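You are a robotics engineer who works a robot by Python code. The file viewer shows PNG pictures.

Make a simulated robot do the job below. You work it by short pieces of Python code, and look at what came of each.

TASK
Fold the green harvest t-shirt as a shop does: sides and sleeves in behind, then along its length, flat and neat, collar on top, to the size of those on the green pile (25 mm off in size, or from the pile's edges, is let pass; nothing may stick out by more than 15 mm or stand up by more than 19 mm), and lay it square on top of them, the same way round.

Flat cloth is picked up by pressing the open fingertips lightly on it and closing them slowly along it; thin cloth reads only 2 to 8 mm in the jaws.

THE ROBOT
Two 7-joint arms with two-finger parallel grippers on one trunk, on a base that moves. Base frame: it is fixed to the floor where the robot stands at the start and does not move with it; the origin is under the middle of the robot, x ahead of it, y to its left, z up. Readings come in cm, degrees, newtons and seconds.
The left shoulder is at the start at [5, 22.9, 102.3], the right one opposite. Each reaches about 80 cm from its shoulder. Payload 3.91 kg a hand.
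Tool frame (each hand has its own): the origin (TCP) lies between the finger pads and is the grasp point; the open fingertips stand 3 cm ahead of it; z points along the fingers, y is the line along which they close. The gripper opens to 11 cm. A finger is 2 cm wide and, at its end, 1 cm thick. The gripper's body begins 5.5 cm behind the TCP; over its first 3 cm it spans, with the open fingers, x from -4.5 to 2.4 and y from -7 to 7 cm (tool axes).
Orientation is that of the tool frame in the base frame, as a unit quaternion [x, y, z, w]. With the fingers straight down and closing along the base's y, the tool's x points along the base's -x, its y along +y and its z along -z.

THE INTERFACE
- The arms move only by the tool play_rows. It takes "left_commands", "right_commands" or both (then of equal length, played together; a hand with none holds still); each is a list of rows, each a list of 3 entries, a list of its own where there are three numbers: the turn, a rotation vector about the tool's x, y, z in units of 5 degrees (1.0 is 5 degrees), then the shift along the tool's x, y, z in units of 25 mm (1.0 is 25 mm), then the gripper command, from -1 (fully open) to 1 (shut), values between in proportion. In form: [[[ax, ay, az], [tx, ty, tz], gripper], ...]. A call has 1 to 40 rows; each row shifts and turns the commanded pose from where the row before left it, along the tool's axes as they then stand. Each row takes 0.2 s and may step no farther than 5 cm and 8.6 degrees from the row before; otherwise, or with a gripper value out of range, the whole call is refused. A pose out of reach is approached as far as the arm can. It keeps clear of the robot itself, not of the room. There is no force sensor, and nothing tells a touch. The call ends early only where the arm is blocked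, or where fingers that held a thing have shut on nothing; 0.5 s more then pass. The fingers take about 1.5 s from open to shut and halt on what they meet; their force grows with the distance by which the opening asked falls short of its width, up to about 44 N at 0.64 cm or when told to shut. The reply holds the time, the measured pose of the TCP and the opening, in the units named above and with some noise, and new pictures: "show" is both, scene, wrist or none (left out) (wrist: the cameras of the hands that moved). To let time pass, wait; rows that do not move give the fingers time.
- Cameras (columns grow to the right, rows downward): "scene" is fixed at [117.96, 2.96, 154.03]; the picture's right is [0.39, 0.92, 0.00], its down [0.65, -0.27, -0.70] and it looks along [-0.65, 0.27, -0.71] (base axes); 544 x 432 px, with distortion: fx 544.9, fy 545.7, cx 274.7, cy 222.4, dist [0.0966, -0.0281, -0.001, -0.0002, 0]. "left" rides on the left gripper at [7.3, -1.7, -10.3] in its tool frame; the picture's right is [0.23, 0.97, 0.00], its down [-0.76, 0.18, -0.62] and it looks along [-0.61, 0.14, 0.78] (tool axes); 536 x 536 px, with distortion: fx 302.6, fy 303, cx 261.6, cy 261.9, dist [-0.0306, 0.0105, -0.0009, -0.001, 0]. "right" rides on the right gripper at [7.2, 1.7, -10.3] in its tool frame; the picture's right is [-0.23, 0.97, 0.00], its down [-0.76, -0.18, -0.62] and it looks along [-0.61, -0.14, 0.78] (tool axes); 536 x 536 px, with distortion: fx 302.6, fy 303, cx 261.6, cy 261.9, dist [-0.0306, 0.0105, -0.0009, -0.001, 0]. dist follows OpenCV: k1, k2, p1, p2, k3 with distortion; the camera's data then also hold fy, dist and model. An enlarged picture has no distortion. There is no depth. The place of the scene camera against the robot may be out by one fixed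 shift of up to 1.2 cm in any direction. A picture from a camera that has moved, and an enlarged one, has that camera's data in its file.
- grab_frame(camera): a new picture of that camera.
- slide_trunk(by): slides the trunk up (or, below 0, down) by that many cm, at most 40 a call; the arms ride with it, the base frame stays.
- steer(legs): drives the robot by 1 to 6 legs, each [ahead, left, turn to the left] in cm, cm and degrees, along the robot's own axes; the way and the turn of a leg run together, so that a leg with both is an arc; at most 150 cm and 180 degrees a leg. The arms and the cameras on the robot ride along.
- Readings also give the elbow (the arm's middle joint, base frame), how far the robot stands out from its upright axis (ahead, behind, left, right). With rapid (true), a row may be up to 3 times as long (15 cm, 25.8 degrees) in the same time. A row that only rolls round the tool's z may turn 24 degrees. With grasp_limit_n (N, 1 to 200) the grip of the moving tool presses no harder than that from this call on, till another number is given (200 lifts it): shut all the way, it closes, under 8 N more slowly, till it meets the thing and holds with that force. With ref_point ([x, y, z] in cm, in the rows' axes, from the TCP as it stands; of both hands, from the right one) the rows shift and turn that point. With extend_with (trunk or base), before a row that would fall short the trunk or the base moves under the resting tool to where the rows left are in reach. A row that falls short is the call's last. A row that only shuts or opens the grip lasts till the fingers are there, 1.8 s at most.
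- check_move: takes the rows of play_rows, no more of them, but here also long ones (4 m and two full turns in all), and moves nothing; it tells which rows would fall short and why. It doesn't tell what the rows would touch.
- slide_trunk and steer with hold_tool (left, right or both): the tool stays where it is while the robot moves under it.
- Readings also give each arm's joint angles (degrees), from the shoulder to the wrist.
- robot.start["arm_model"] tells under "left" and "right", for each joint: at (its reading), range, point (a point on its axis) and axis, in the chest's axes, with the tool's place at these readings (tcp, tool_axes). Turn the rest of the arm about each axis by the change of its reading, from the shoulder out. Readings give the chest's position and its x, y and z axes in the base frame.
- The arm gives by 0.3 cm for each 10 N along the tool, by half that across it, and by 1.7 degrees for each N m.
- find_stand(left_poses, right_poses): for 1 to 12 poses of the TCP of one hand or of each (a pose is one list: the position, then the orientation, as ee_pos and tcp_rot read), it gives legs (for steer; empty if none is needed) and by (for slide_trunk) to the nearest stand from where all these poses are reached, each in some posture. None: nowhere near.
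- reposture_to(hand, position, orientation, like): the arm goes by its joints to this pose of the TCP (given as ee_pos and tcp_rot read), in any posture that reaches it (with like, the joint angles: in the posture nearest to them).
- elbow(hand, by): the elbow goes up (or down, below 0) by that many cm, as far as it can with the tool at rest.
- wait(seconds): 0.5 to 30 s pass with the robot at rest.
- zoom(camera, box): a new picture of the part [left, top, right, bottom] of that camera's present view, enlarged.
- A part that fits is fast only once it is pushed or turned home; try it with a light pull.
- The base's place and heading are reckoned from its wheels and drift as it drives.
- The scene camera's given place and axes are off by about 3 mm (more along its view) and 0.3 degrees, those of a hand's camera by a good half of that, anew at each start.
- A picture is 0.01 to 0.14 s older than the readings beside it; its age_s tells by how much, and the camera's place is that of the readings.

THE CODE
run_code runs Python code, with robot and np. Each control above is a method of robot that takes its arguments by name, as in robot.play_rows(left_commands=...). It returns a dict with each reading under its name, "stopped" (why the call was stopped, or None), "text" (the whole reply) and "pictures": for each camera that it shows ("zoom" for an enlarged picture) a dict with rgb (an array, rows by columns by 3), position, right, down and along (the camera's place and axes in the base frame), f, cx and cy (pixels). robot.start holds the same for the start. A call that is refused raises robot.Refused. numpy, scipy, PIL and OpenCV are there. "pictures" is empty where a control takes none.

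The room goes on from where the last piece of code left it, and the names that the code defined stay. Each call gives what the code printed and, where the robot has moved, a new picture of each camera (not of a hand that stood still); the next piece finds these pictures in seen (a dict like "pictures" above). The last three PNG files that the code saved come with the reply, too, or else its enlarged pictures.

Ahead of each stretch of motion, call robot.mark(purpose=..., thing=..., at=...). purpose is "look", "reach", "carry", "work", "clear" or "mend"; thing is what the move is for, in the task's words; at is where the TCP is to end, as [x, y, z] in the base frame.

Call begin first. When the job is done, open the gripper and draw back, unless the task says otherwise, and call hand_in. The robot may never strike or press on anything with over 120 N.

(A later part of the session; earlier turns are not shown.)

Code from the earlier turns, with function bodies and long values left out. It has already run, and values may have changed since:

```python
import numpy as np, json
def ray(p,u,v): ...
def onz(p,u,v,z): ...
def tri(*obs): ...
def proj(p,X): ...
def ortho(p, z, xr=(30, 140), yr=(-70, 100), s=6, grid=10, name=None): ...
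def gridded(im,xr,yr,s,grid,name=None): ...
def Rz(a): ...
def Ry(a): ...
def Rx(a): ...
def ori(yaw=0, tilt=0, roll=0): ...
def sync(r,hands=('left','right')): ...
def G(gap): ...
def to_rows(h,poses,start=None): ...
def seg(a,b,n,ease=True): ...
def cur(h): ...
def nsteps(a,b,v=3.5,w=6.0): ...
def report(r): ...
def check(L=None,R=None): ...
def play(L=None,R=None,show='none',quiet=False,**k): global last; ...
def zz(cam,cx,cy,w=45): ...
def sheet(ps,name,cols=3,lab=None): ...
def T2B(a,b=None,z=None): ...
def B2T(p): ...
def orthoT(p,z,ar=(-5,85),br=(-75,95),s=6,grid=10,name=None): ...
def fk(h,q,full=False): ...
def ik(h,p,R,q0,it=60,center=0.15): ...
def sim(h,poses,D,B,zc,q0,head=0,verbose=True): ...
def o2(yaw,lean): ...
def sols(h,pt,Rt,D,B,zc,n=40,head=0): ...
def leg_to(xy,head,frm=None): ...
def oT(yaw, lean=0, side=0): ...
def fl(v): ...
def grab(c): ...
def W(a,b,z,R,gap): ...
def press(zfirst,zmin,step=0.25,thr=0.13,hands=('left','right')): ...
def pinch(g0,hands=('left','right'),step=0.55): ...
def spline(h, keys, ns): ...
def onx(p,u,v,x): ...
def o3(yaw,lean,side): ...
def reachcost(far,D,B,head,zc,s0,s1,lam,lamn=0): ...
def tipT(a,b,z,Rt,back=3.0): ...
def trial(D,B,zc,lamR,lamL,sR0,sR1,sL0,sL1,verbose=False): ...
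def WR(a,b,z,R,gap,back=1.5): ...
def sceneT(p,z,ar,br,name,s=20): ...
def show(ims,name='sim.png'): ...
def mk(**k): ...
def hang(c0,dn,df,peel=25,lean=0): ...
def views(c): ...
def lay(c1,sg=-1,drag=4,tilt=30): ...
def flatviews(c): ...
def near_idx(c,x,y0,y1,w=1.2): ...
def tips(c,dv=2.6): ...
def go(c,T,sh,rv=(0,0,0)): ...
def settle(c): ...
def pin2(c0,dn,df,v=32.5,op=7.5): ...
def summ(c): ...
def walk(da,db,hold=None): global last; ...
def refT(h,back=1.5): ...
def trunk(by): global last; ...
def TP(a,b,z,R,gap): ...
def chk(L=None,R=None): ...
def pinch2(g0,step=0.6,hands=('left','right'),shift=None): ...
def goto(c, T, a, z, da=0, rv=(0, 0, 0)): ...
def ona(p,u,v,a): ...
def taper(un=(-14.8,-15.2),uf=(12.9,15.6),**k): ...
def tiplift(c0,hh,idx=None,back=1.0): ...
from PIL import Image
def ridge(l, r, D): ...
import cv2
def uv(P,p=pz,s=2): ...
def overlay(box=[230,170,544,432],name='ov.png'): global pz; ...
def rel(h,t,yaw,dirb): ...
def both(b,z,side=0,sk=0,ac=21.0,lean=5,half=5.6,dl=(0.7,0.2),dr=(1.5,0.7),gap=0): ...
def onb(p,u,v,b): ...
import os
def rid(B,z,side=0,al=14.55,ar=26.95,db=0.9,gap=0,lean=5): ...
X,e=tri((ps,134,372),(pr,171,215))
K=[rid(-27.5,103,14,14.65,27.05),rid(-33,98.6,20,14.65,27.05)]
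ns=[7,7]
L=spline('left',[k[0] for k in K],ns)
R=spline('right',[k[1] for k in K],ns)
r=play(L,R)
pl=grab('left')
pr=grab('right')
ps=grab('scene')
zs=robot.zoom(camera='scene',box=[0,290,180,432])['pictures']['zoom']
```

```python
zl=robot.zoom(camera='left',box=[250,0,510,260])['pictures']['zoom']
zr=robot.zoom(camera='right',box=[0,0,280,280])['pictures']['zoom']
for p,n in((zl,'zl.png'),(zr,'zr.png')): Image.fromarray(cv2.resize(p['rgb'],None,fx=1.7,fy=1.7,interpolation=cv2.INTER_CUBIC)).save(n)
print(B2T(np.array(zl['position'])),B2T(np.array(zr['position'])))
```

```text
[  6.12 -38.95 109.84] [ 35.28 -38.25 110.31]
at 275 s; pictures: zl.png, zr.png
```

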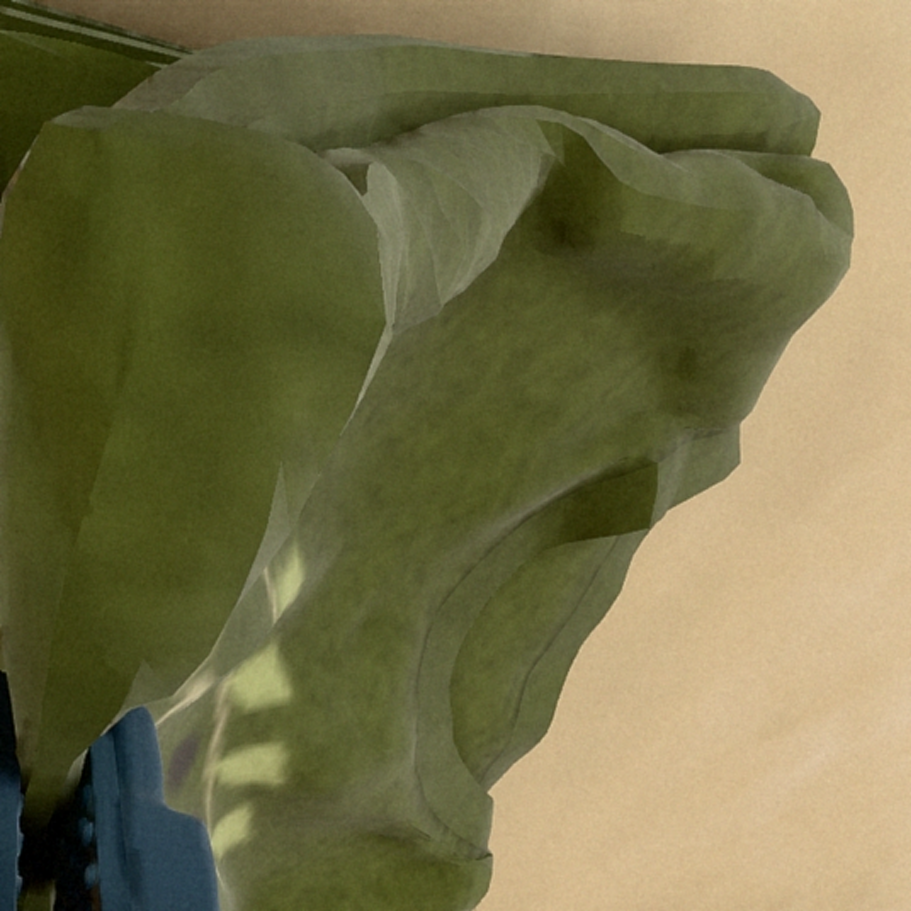

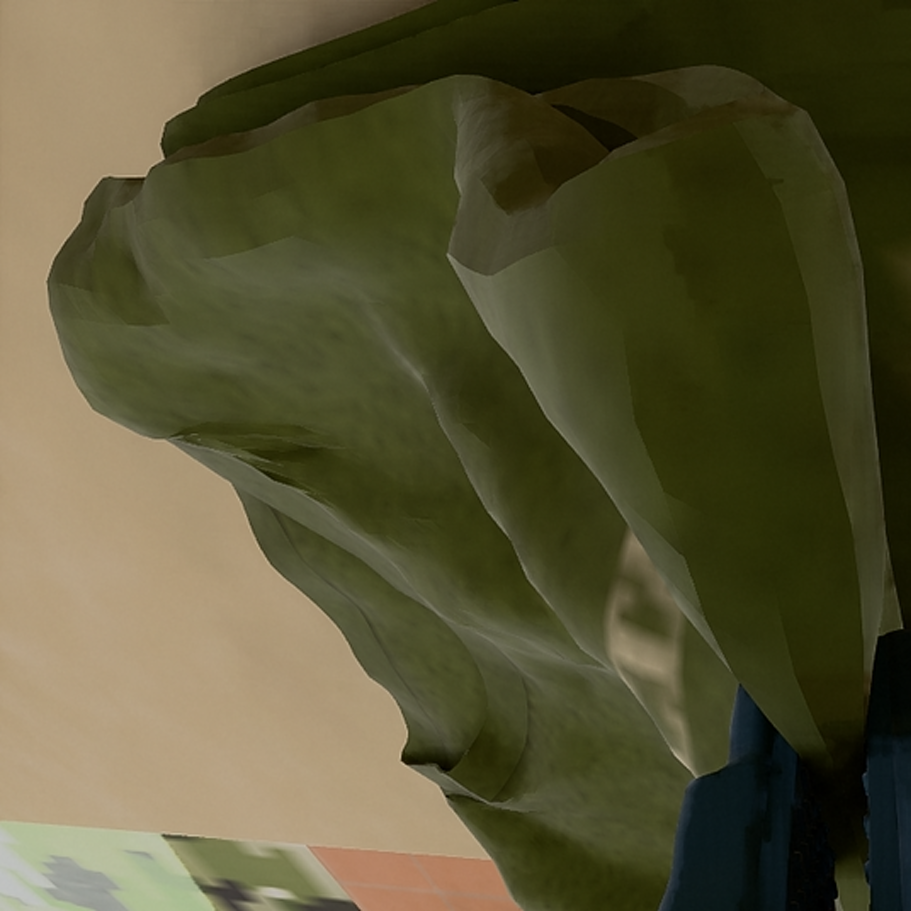

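```python
K=[rid(-26,104,19,14.65,27.05),rid(-19,110.5,18,14.9,27.3),rid(-15.3,115.5,18,15.5,27.9),rid(-14.5,119,18,15.95,28.35)]
ns=[5,5,4,4]
L=spline('left',[k[0] for k in K],ns);R=spline('right',[k[1] for k in K],ns)
print(chk(L,R))
```

```text
every row is in reach
True
at 275 s; pictures: scene
```

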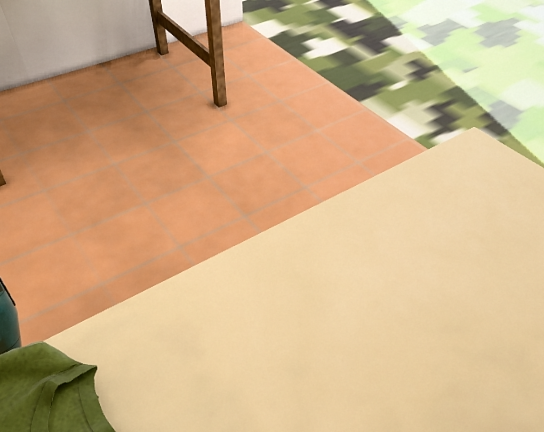

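```python
K=[rid(-26,104,19,14.65,27.05),rid(-19,110.5,18,14.8,27.2,0.8),rid(-15.3,115.5,18,15.1,27.5,0.7),rid(-14.5,118.5,18,15.25,27.65,0.6)]
L=spline('left',[k[0] for k in K],ns);R=spline('right',[k[1] for k in K],ns)
robot.mark(purpose='mend',thing='green harvest t-shirt: lift it to land it centred on the green pile',at=fl(T2B(21.3,1,121.5)))
r=play(L,R)
if not r['stopped']:
    r=walk(0,16.0);report(r)
print(refT('left',3),refT('right',3))
pl=grab('left');pr=grab('right');ps=grab('scene')
orthoT(pl,84.7,(0,40),(-35,15),16,5,'ol.png')
orthoT(pr,84.7,(0,40),(-35,15),16,5,'or.png')
```

```text
t 278.7 stopped None
left [76.35, -13.91, 121.37] err [ 0.02 -0.03  0.03] 0.2 gap 0.75 q [121.1, 31.0, -102.0, 115.1, 107.7, -100.1, 77.8] elb [62.51, 6.79, 141.89]
right [88.87, -10.57, 121.63] err [ 0.04 -0.03 -0.04] 0.3 gap 0.73 q [97.6, -11.0, -76.2, 45.7, 100.6, -91.3, -120.9] elb [80.2, -42.7, 132.51]
base [43.17, -36.29, 13.4] chest [42.92, -35.99, 128.03] out [61.0, 30.0, 44.0, 30.0]
walk None [40.09, -20.54, 13.2] chest T [-22.23 -13.66 128.03] 13.23
t 281.1 stopped None
left [73.01, 2.03, 121.37] err [0. 0. 0.] 0.0 gap 0.75 q [121.1, 30.9, -102.0, 115.1, 107.7, -100.2, 77.8] elb [59.2, 22.7, 141.9]
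right [85.53, 5.34, 121.67] err [0. 0. 0.] 0.0 gap 0.73 q [97.6, -11.0, -76.2, 45.8, 100.6, -91.3, -120.8] elb [76.81, -26.81, 132.51]
base [40.09, -20.54, 13.2] chest [39.59, -20.08, 128.03] out [61.0, 30.0, 44.0, 30.0]
[ 15.39   1.75 118.53] [ 27.8    2.32 118.83]
at 282 s; pictures: scene, right, left, ol.png, or.png
```

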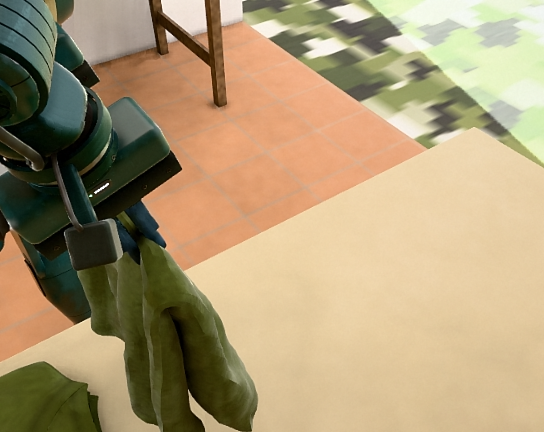

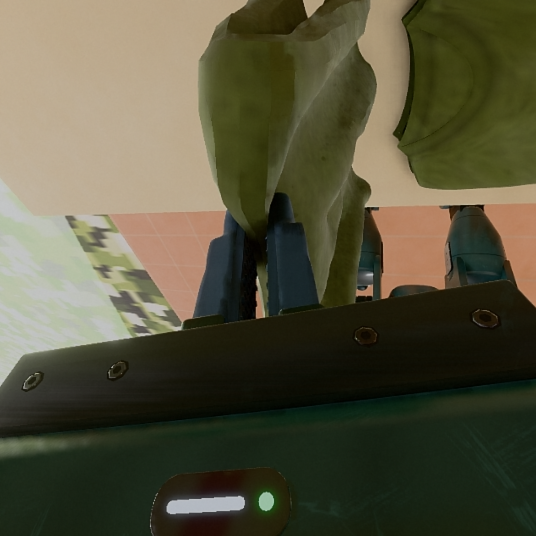

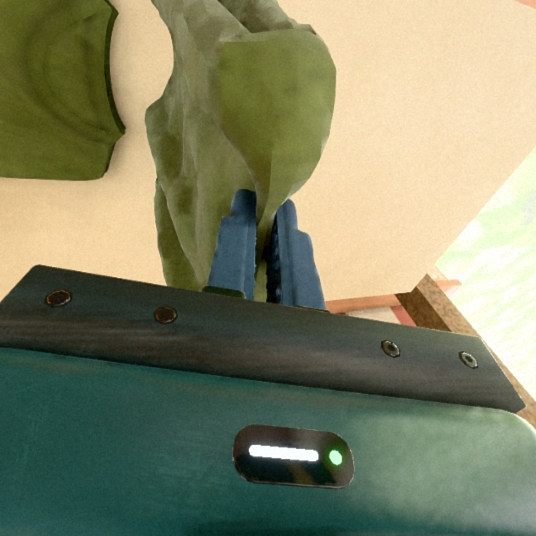

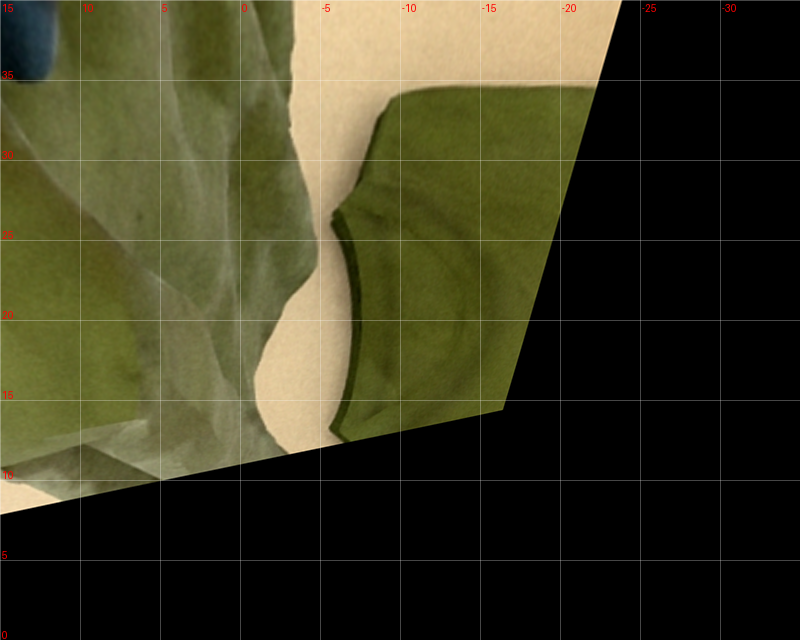

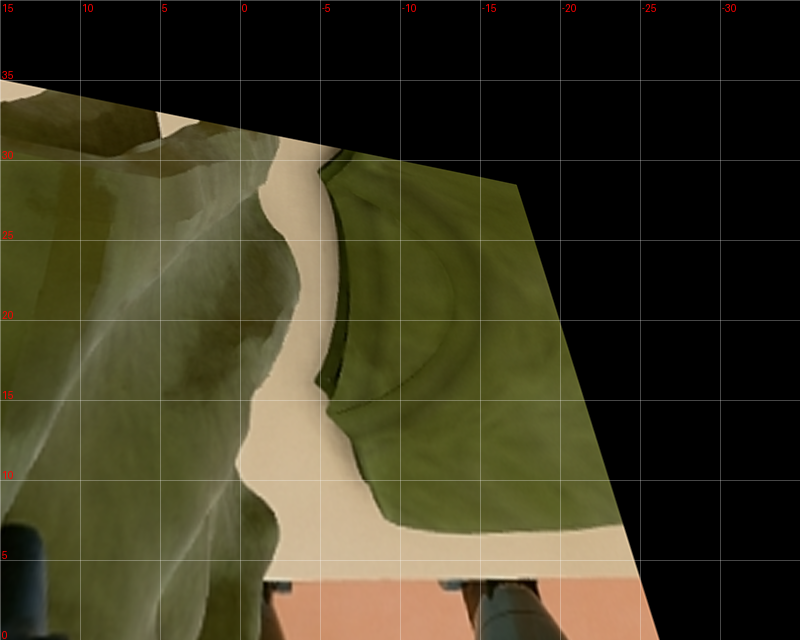

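```python
A=dict(al=15.3,ar=27.7,db=0.55)
K=[rid(-1.5,114.6,16,**A),rid(-5.5,113.3,13,**A),rid(-11.5,111.4,11,**A),rid(-21,104,10,**A)]
ns=[5,4,5,9]
L=spline('left',[k[0] for k in K],ns);R=spline('right',[k[1] for k in K],ns)
if chk(L,R):
    robot.mark(purpose='carry',thing='green harvest t-shirt: lay it on the green pile',at=fl(T2B(21,-38,90.5)))
    r=play(L,R)
    pl=grab('left');pr=grab('right');ps=grab('scene')
    zs=robot.zoom(camera='scene',box=[0,290,180,432])['pictures']['zoom']
    orthoT(zs,87,(0,30),(-25,5),22,5,'op.png')
    orthoT(pl,86.5,(0,40),(-48,5),16,5,'ol.png')
    orthoT(pr,86.5,(0,40),(-48,5),16,5,'or.png')
```

```text
every row is in reach
t 288.3 stopped None
left [77.67, -19.85, 106.93] err [-0.01 -0.03 -0.01] 0.1 gap 0.75 q [100.9, -7.0, -105.7, 89.5, 96.7, -83.5, 92.9] elb [69.81, 4.71, 133.81]
right [90.18, -16.5, 107.34] err [-0.01  0.03  0.07] 0.4 gap 0.73 q [82.2, 27.0, -83.0, 83.9, 92.0, -86.9, -123.0] elb [80.02, -46.71, 124.91]
base [40.08, -20.51, 13.2] chest [39.58, -20.09, 128.55] out [61.0, 30.0, 30.0, 42.0]
at 288 s; pictures: scene, right, left, op.png, ol.png, or.png
```

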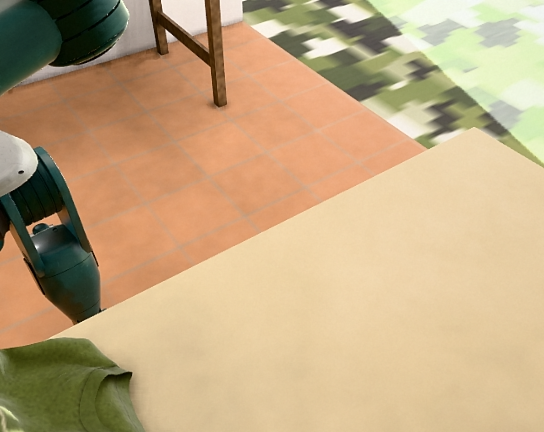

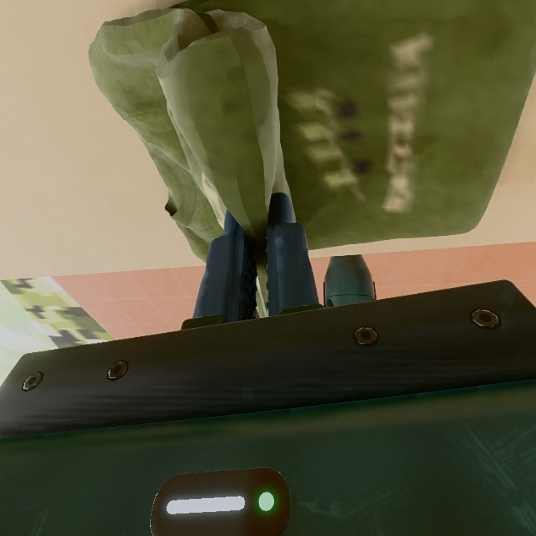

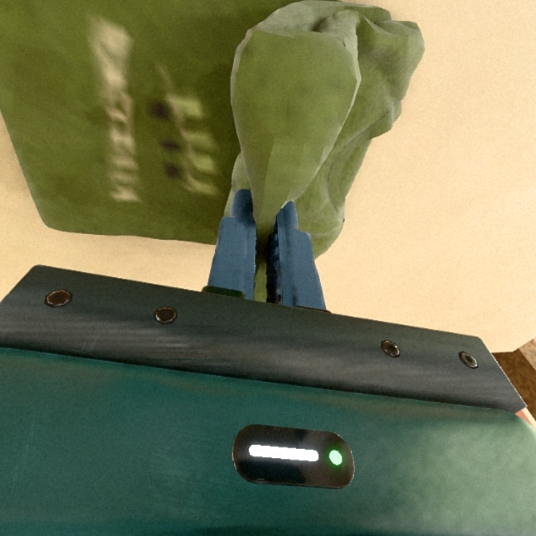

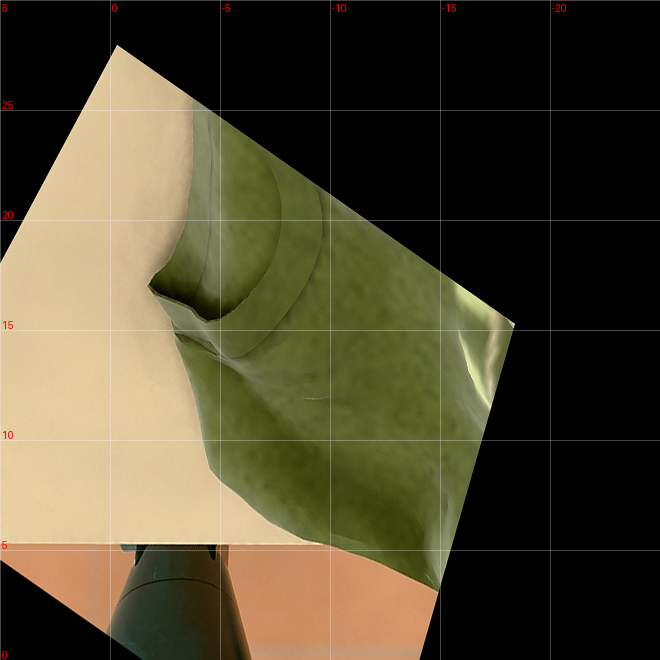

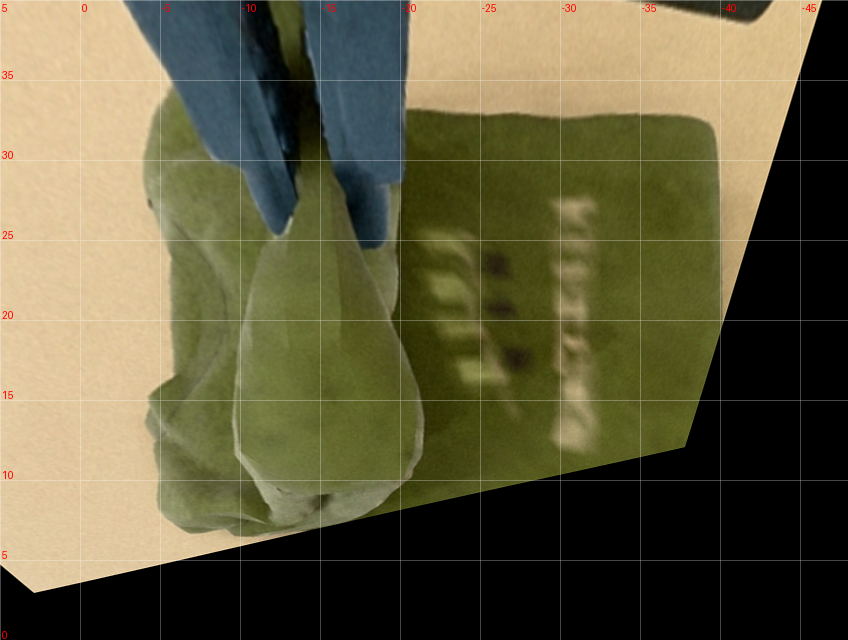

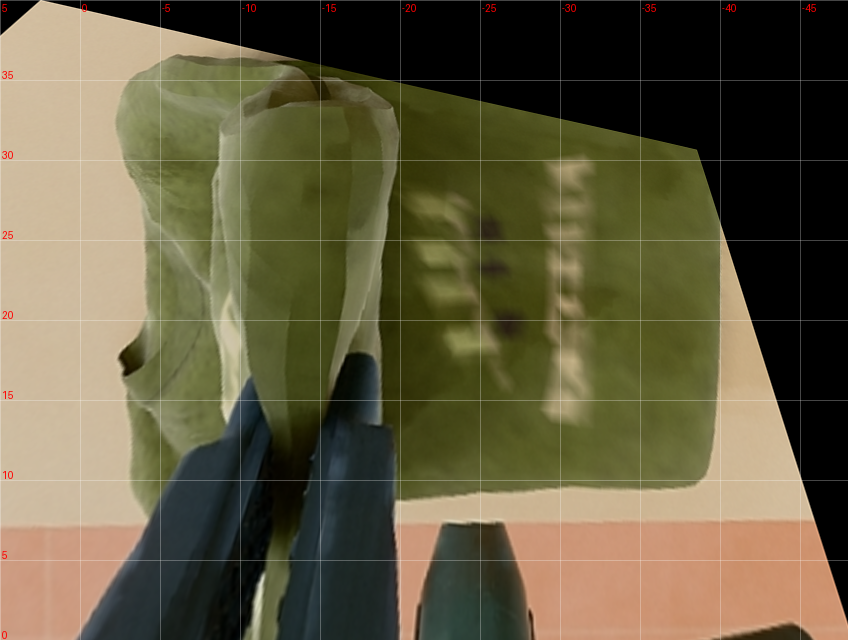

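```python
r=walk(0.0,-16.5,hold='both')
print(refT('left',3),refT('right',3))
A=dict(al=15.15,ar=27.55,db=0.65)
K=[rid(-27,103,15,**A),rid(-31.8,98.6,20,**A)]
ns=[6,7]
L=spline('left',[k[0] for k in K],ns);R=spline('right',[k[1] for k in K],ns)
if chk(L,R):
    r=play(L,R)
    pl=grab('left');pr=grab('right');ps=grab('scene')
    zs=robot.zoom(camera='scene',box=[0,290,180,432])['pictures']['zoom']
    orthoT(zs,86,(0,30),(-25,5),22,5,'op.png')
    orthoT(pl,86.5,(0,40),(-48,5),16,5,'ol.png')
    orthoT(pr,86.5,(0,40),(-48,5),16,5,'or.png')
```

```text
walk None [43.18, -36.33, 13.5] chest T [-22.18 -30.16 128.54] 13.29
[ 15.33 -20.91 104.24] [ 27.8  -20.43 104.66]
every row is in reach
t 295.9 stopped None
left [79.97, -30.86, 101.45] err [0.03 0.04 0.04] 0.0 gap 0.75 q [96.3, -5.8, -113.1, 91.5, 92.4, -86.5, 93.8] elb [73.7, -10.61, 131.1]
right [92.43, -27.48, 101.68] err [ 0.    0.03 -0.06] 0.2 gap 0.73 q [73.0, 22.8, -81.0, 80.2, 89.4, -75.8, -125.5] elb [83.01, -60.78, 120.32]
base [43.18, -36.34, 13.5] chest [43.16, -36.21, 128.54] out [60.0, 30.0, 30.0, 40.0]
at 296 s; pictures: scene, right, left, op.png, ol.png, or.png
```

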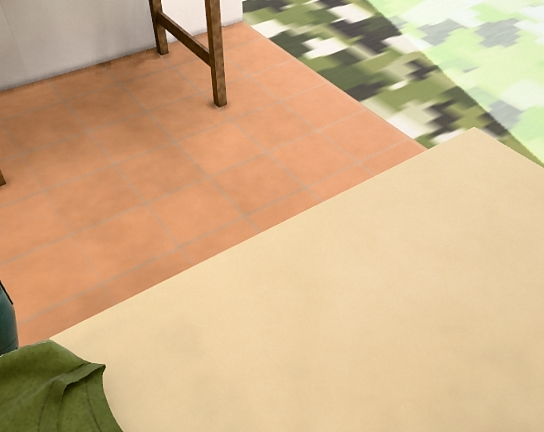

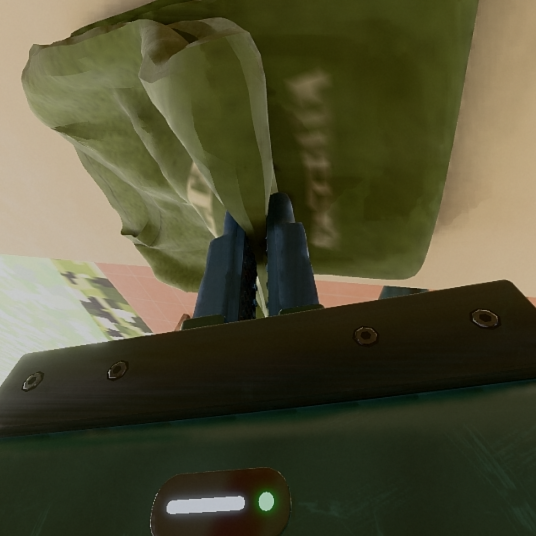

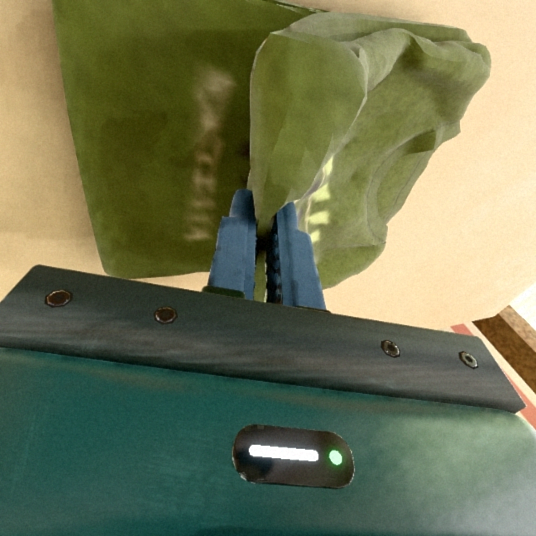

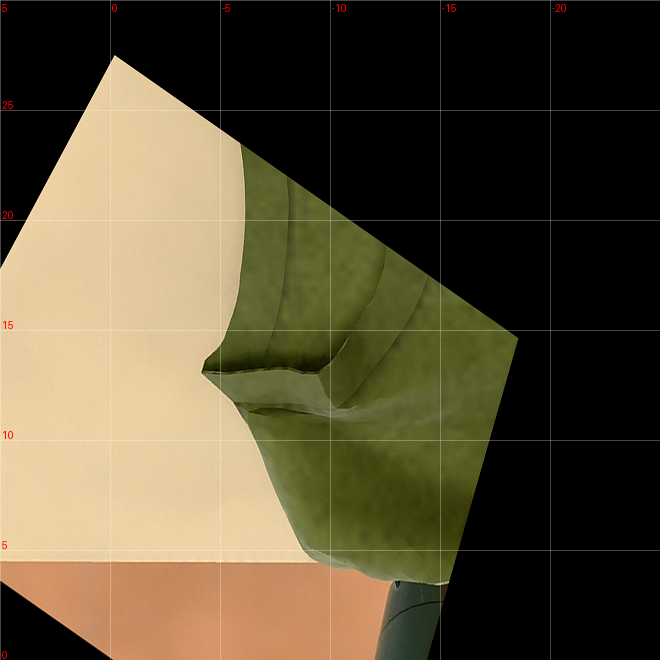

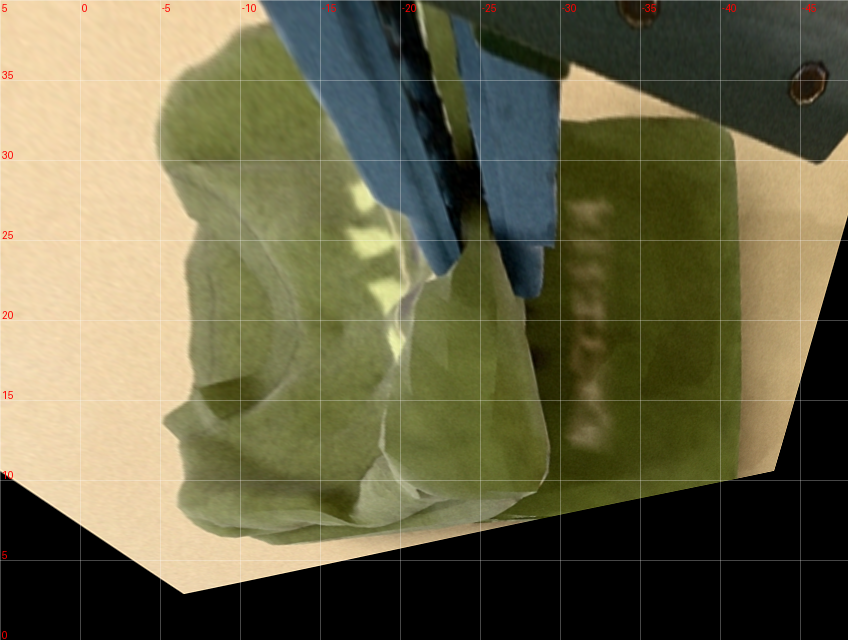

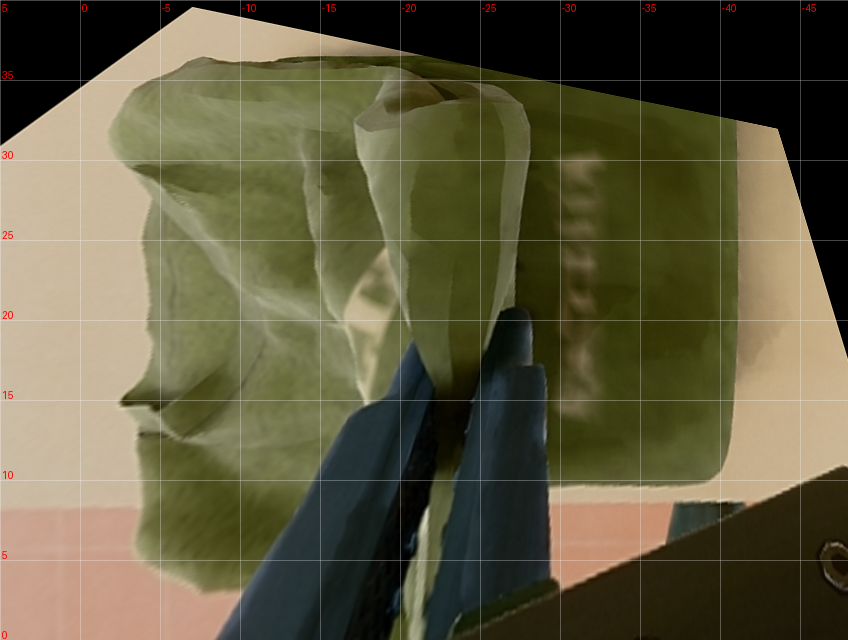

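```python
for sd in (42,36,30):
    K=[rid(-35.3,93.8,20+(sd-20)*0.4,15.1,27.5,0.65),rid(-37.2,90.3,20+(sd-20)*0.8,15.05,27.45,0.7),rid(-38.4,88.8,sd,15.0,27.4,0.75)]
    ns=[5,5,4]
    L=spline('left',[k[0] for k in K],ns);R=spline('right',[k[1] for k in K],ns)
    t=np.array([0,-np.sin(np.radians(sd)),np.cos(np.radians(sd))])*4
    X=rid(-38.6+t[1],89+t[2],sd,15.0,27.4,0.75,gap=3)
    print(sd)
    if chk(L+[X[0]],R+[X[1]]): break
```

```text
42
left hand would fall short: row 10, 11, 12, 13, 14, 15 (row 10: joint 2 at its end (1 is at the shoulder); short by 0.7 cm and 2.0 degrees; no clear posture reaches the last pose from here; it does with the base 0.0 cm ahead and -10.0 to the left; it does with the tool turned by [-30.0, -5.0, -2.0] degrees about the base axes; with extend_with the robot looks for a place from which the rows are in reach)
36
left hand would fall short: row 12, 13, 14, 15 (row 12: joint 2 at its end (1 is at the shoulder); short by 0.6 cm and 1.0 degrees; no clear posture reaches the last pose from here; it does with the base 0.0 cm ahead and -10.0 to the left; it does with the tool turned by [-15.0, -2.0, -1.0] degrees about the base axes; with extend_with the robot looks for a place from which the rows are in reach)
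30
left hand would fall short: row 15 (row 15: the arm would meet the robot's body; short by 4.3 cm and 0.0 degrees; no clear posture reaches the last pose from here; it does with the base -7.1 cm ahead and -7.1 to the left; it does with the tool turned by [-15.0, -3.0, -1.0] degrees about the base axes; with extend_with the robot looks for a place from which the rows are in reach)
at 296 s; pictures: scene
```

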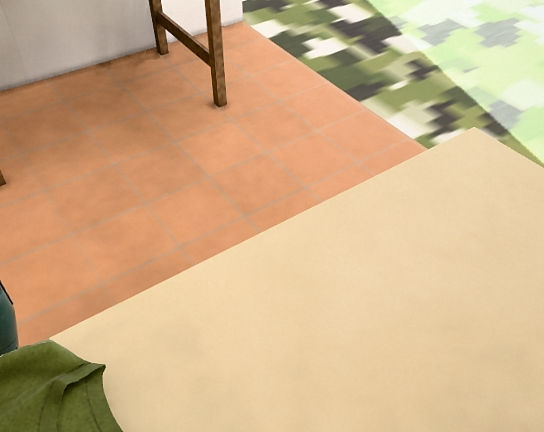

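View /tmp/o_right.png

```text
The path /tmp/o_right.png does not exist. Please provide a valid path.
```

```python
print(os.getcwd())
ims=[Image.open(f).convert('RGB') for f in ('p0_scene.png','p0_right.png','p0_left.png')]
Wd=sum(i.width for i in ims);im=Image.new('RGB',(Wd,540));x=0
for i in ims: im.paste(i,(x,0));x+=i.width
im.save('all0.png');Image.open('o_right.png').save('t1.png')
print(B2T(np.zeros(3)))
```

```text
/workdir/runs/start0
[-56.63  14.4    0.  ]
at 296 s; pictures: t1.png
```

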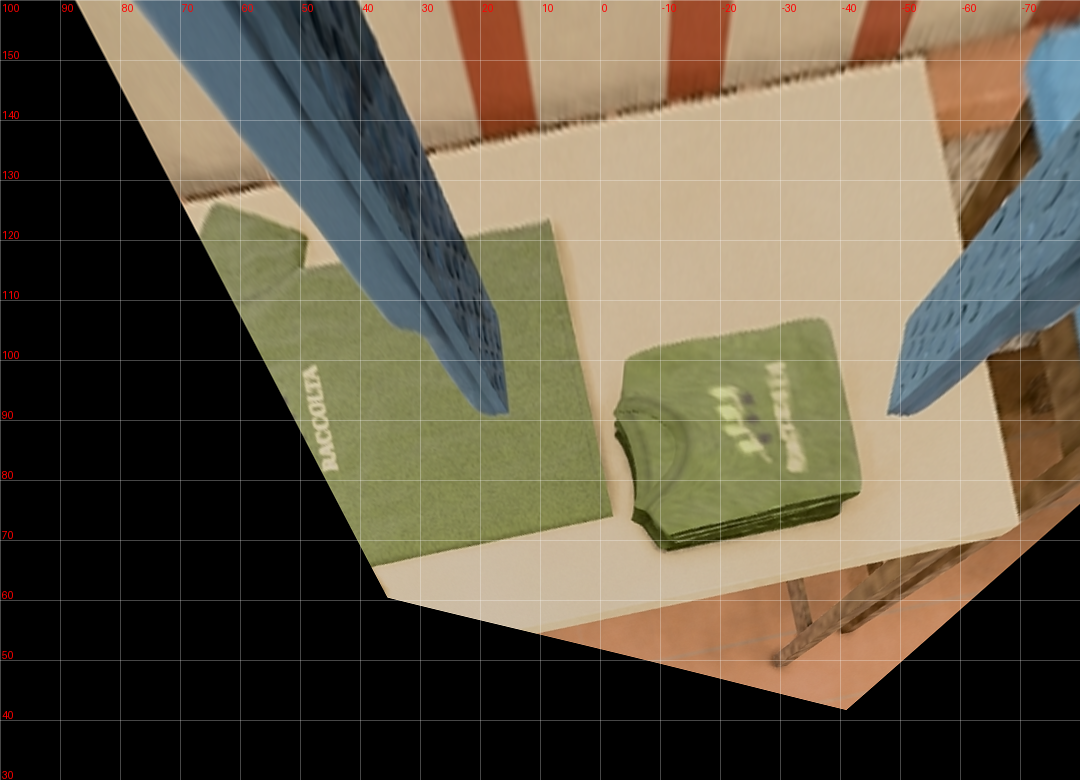

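View /workdir/runs/start0/all0.png

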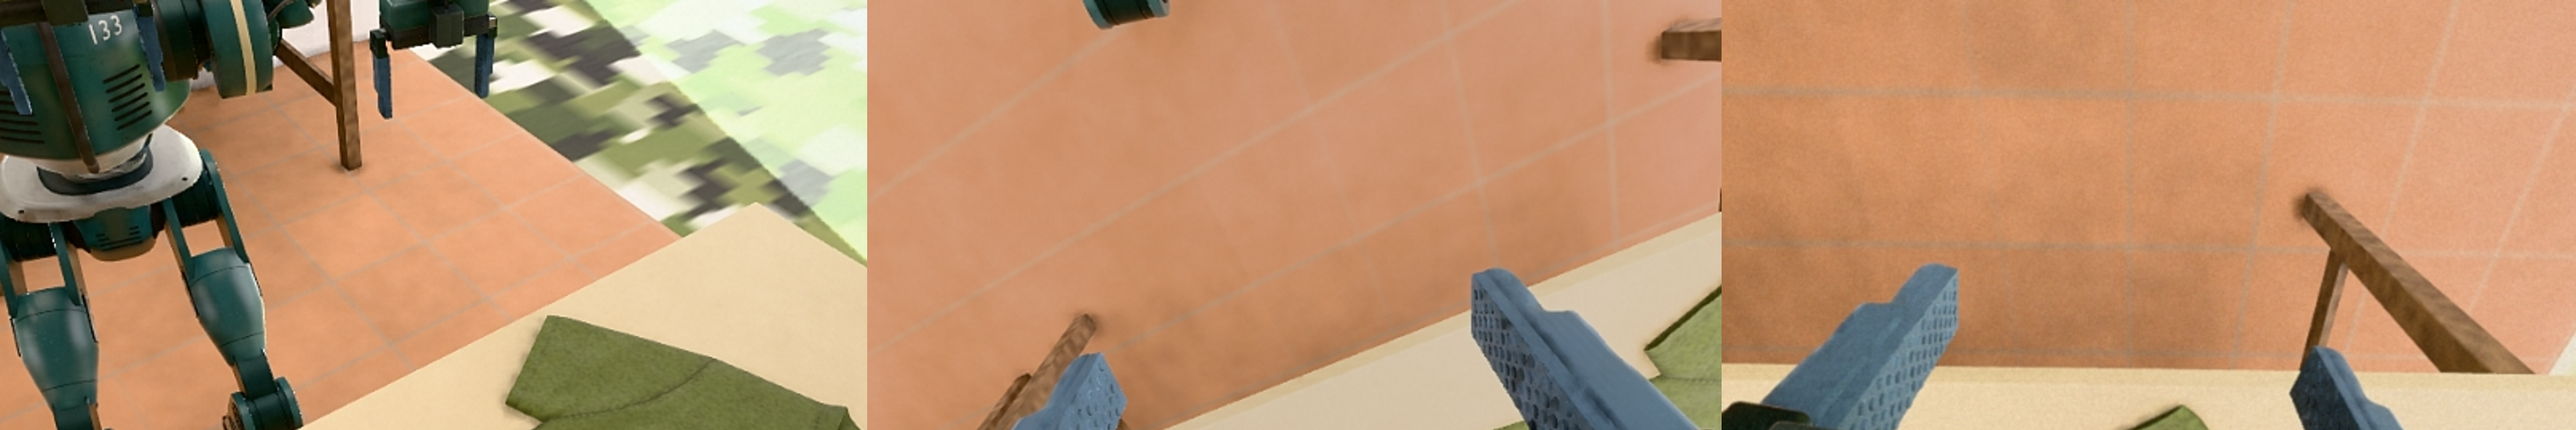

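```python
t0=refT('left',3)
r=walk(0.0,-9.0,hold='both')
print(refT('left',3),refT('right',3))
pl=grab('left');pr=grab('right')
orthoT(pl,86.5,(0,40),(-48,5),16,5,'ol.png')
for sd in (42,38,34):
    K=[rid(-35.3,93.8,20+(sd-20)*0.4,15.1,27.5,0.65),rid(-37.2,90.3,20+(sd-20)*0.8,15.05,27.45,0.7),rid(-38.4,88.8,sd,15.0,27.4,0.75)]
    ns=[5,5,4]
    L=spline('left',[k[0] for k in K],ns);R=spline('right',[k[1] for k in K],ns)
    t=np.array([0,-np.sin(np.radians(sd)),np.cos(np.radians(sd))])*4
    X=rid(-38.6+t[1],89+t[2],sd,15.0,27.4,0.75,gap=3)
    print(sd)
    if chk(L+[X[0]],R+[X[1]]): break
```

```text
walk None [44.97, -45.06, 13.5] chest T [-22.21 -38.94 128.48] 13.4
[ 15.18 -31.49  98.61] [ 27.47 -30.85  98.87]
42
every row is in reach
at 299 s; pictures: scene, ol.png
```

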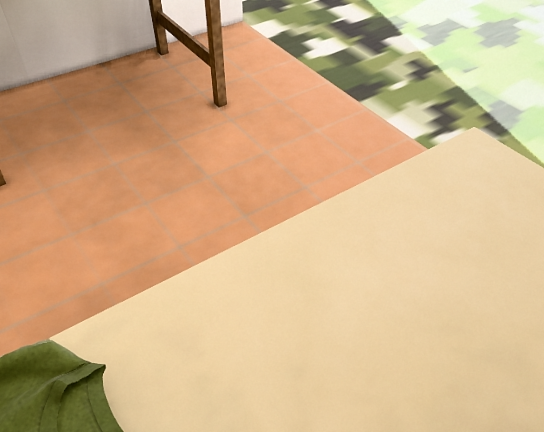

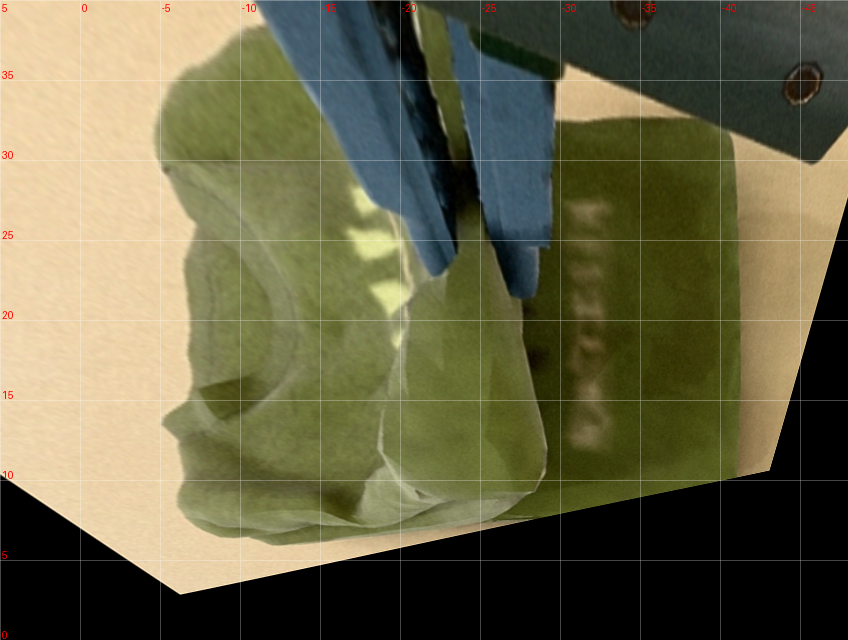

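```python
r=play(L,R)
pl=grab('left');pr=grab('right');ps=grab('scene')
zs=robot.zoom(camera='scene',box=[0,290,180,432])['pictures']['zoom']
orthoT(zs,86,(0,30),(-25,5),22,5,'op.png')
orthoT(pl,87,(0,40),(-48,5),16,5,'ol.png')
orthoT(pr,87,(0,40),(-48,5),16,5,'or.png')
print(B2T(np.array(pl['position'])),B2T(np.array(pr['position'])))
```

```text
t 302.7 stopped None
left [81.43, -38.36, 91.21] err [ 0.02 -0.03  0.19] 0.1 gap 0.73 q [76.6, -19.8, -123.3, 65.4, 83.3, -100.7, 87.3] elb [74.21, -26.69, 120.81]
right [93.88, -34.86, 91.61] err [ 0.01 -0.01  0.26] 0.3 gap 0.7 q [53.2, 23.3, -71.3, 70.0, 96.5, -58.6, -151.0] elb [80.71, -70.7, 111.48]
base [44.97, -45.07, 13.5] chest [45.01, -44.82, 128.48] out [60.0, 30.0, 30.0, 40.0]
[  6.55 -48.13  97.15] [ 35.72 -47.57  97.63]
at 303 s; pictures: scene, right, left, op.png, ol.png, or.png
```

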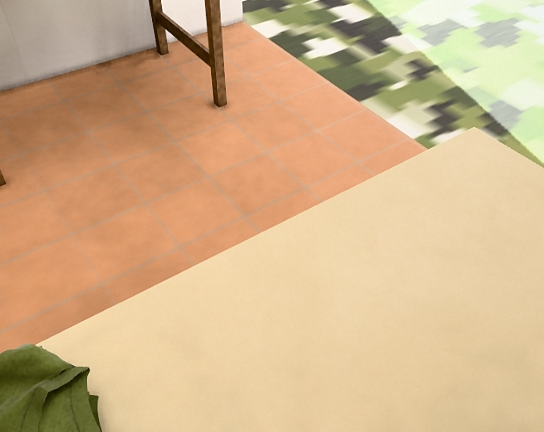

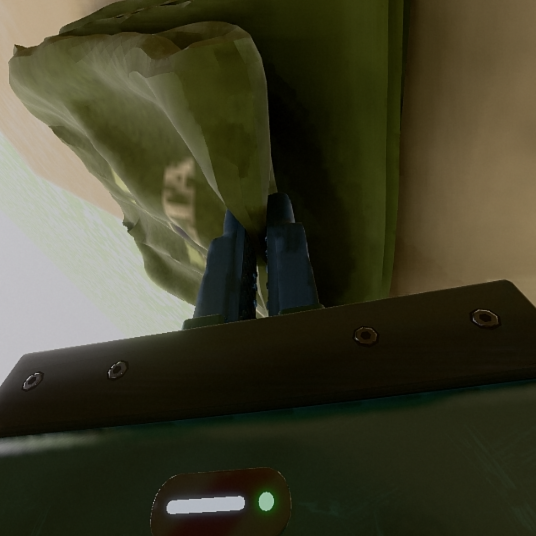

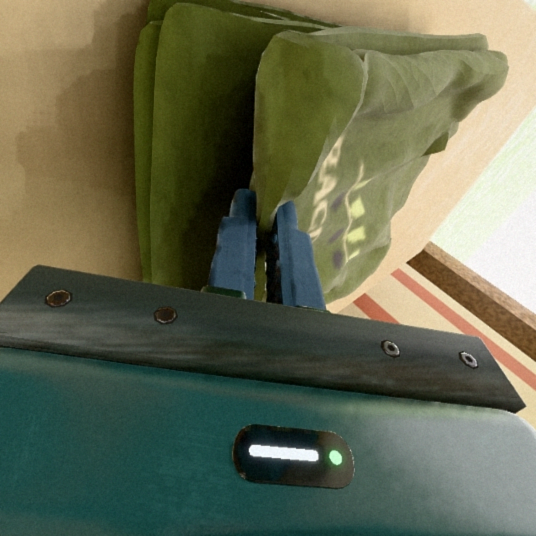

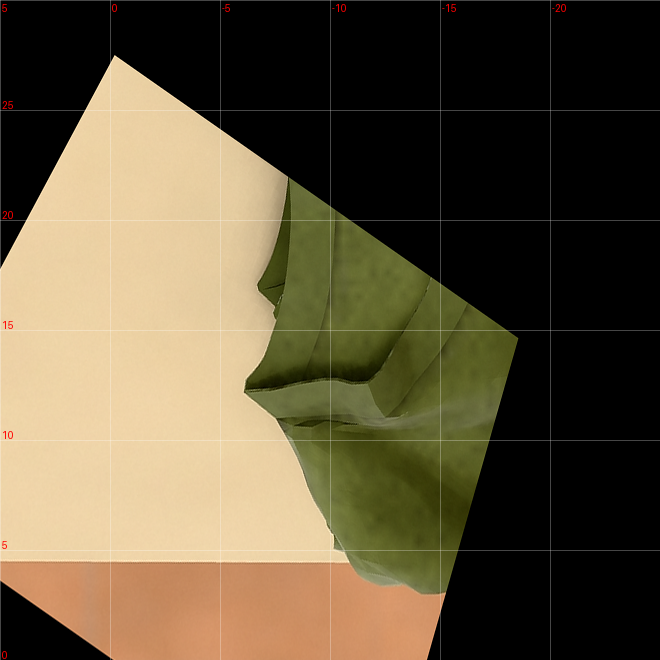

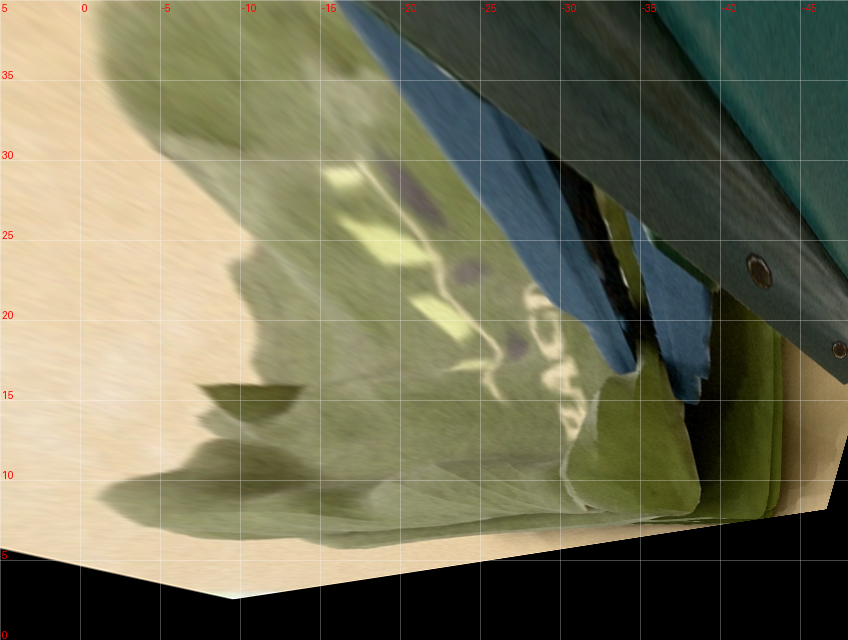

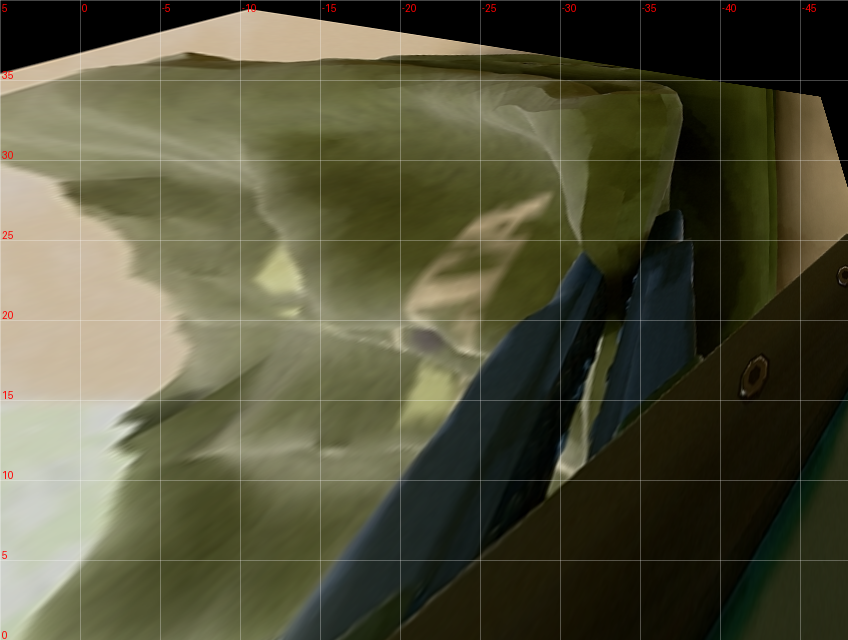

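```python
A=dict(al=15.0,ar=27.4,db=0.75)
K=[rid(-38.5,88.1,44,gap=1.3,**A),rid(-38.6,87.8,45,gap=2.6,**A),rid(-41.7,90.8,44,gap=2.8,**A),rid(-42,97,32,13.5,29,0.7,gap=3.2,lean=4),rid(-29,109,4,10,32.5,0.6,gap=4,lean=0)]
ns=[2,2,4,4,9]
L=spline('left',[k[0] for k in K],ns);R=spline('right',[k[1] for k in K],ns)
if chk(L,R):
    robot.mark(purpose='clear',thing='green harvest t-shirt on the green pile',at=fl(K[-1][0][0]))
    r=play(L,R)
    pl=grab('left');pr=grab('right');ps=grab('scene')
    orthoT(pl,87.5,(0,42),(-48,2),18,5,'ol.png')
    orthoT(pr,87.5,(0,42),(-48,2),18,5,'or.png')
    print(B2T(np.array(pl['position'])),B2T(np.array(pr['position'])))
```

```text
every row is in reach
t 310.5 stopped None
left [74.43, -28.51, 112.19] err [ 0.04 -0.1   0.2 ] 0.2 gap 4.06 q [95.7, 32.4, -90.3, 125.7, 95.7, -93.4, 92.1] elb [67.5, -0.6, 131.21]
right [96.23, -23.12, 112.63] err [-0.02 -0.09  0.31] 0.3 gap 4.11 q [89.7, -12.2, -80.5, 40.2, 85.2, -92.5, -126.9] elb [82.31, -50.82, 128.69]
base [44.97, -45.07, 13.5] chest [45.0, -44.85, 128.55] out [65.0, 30.0, 44.0, 30.0]
[  2.68 -31.69 122.28] [ 39.71 -31.29 122.79]
at 310 s; pictures: scene, right, left, ol.png, or.png
```

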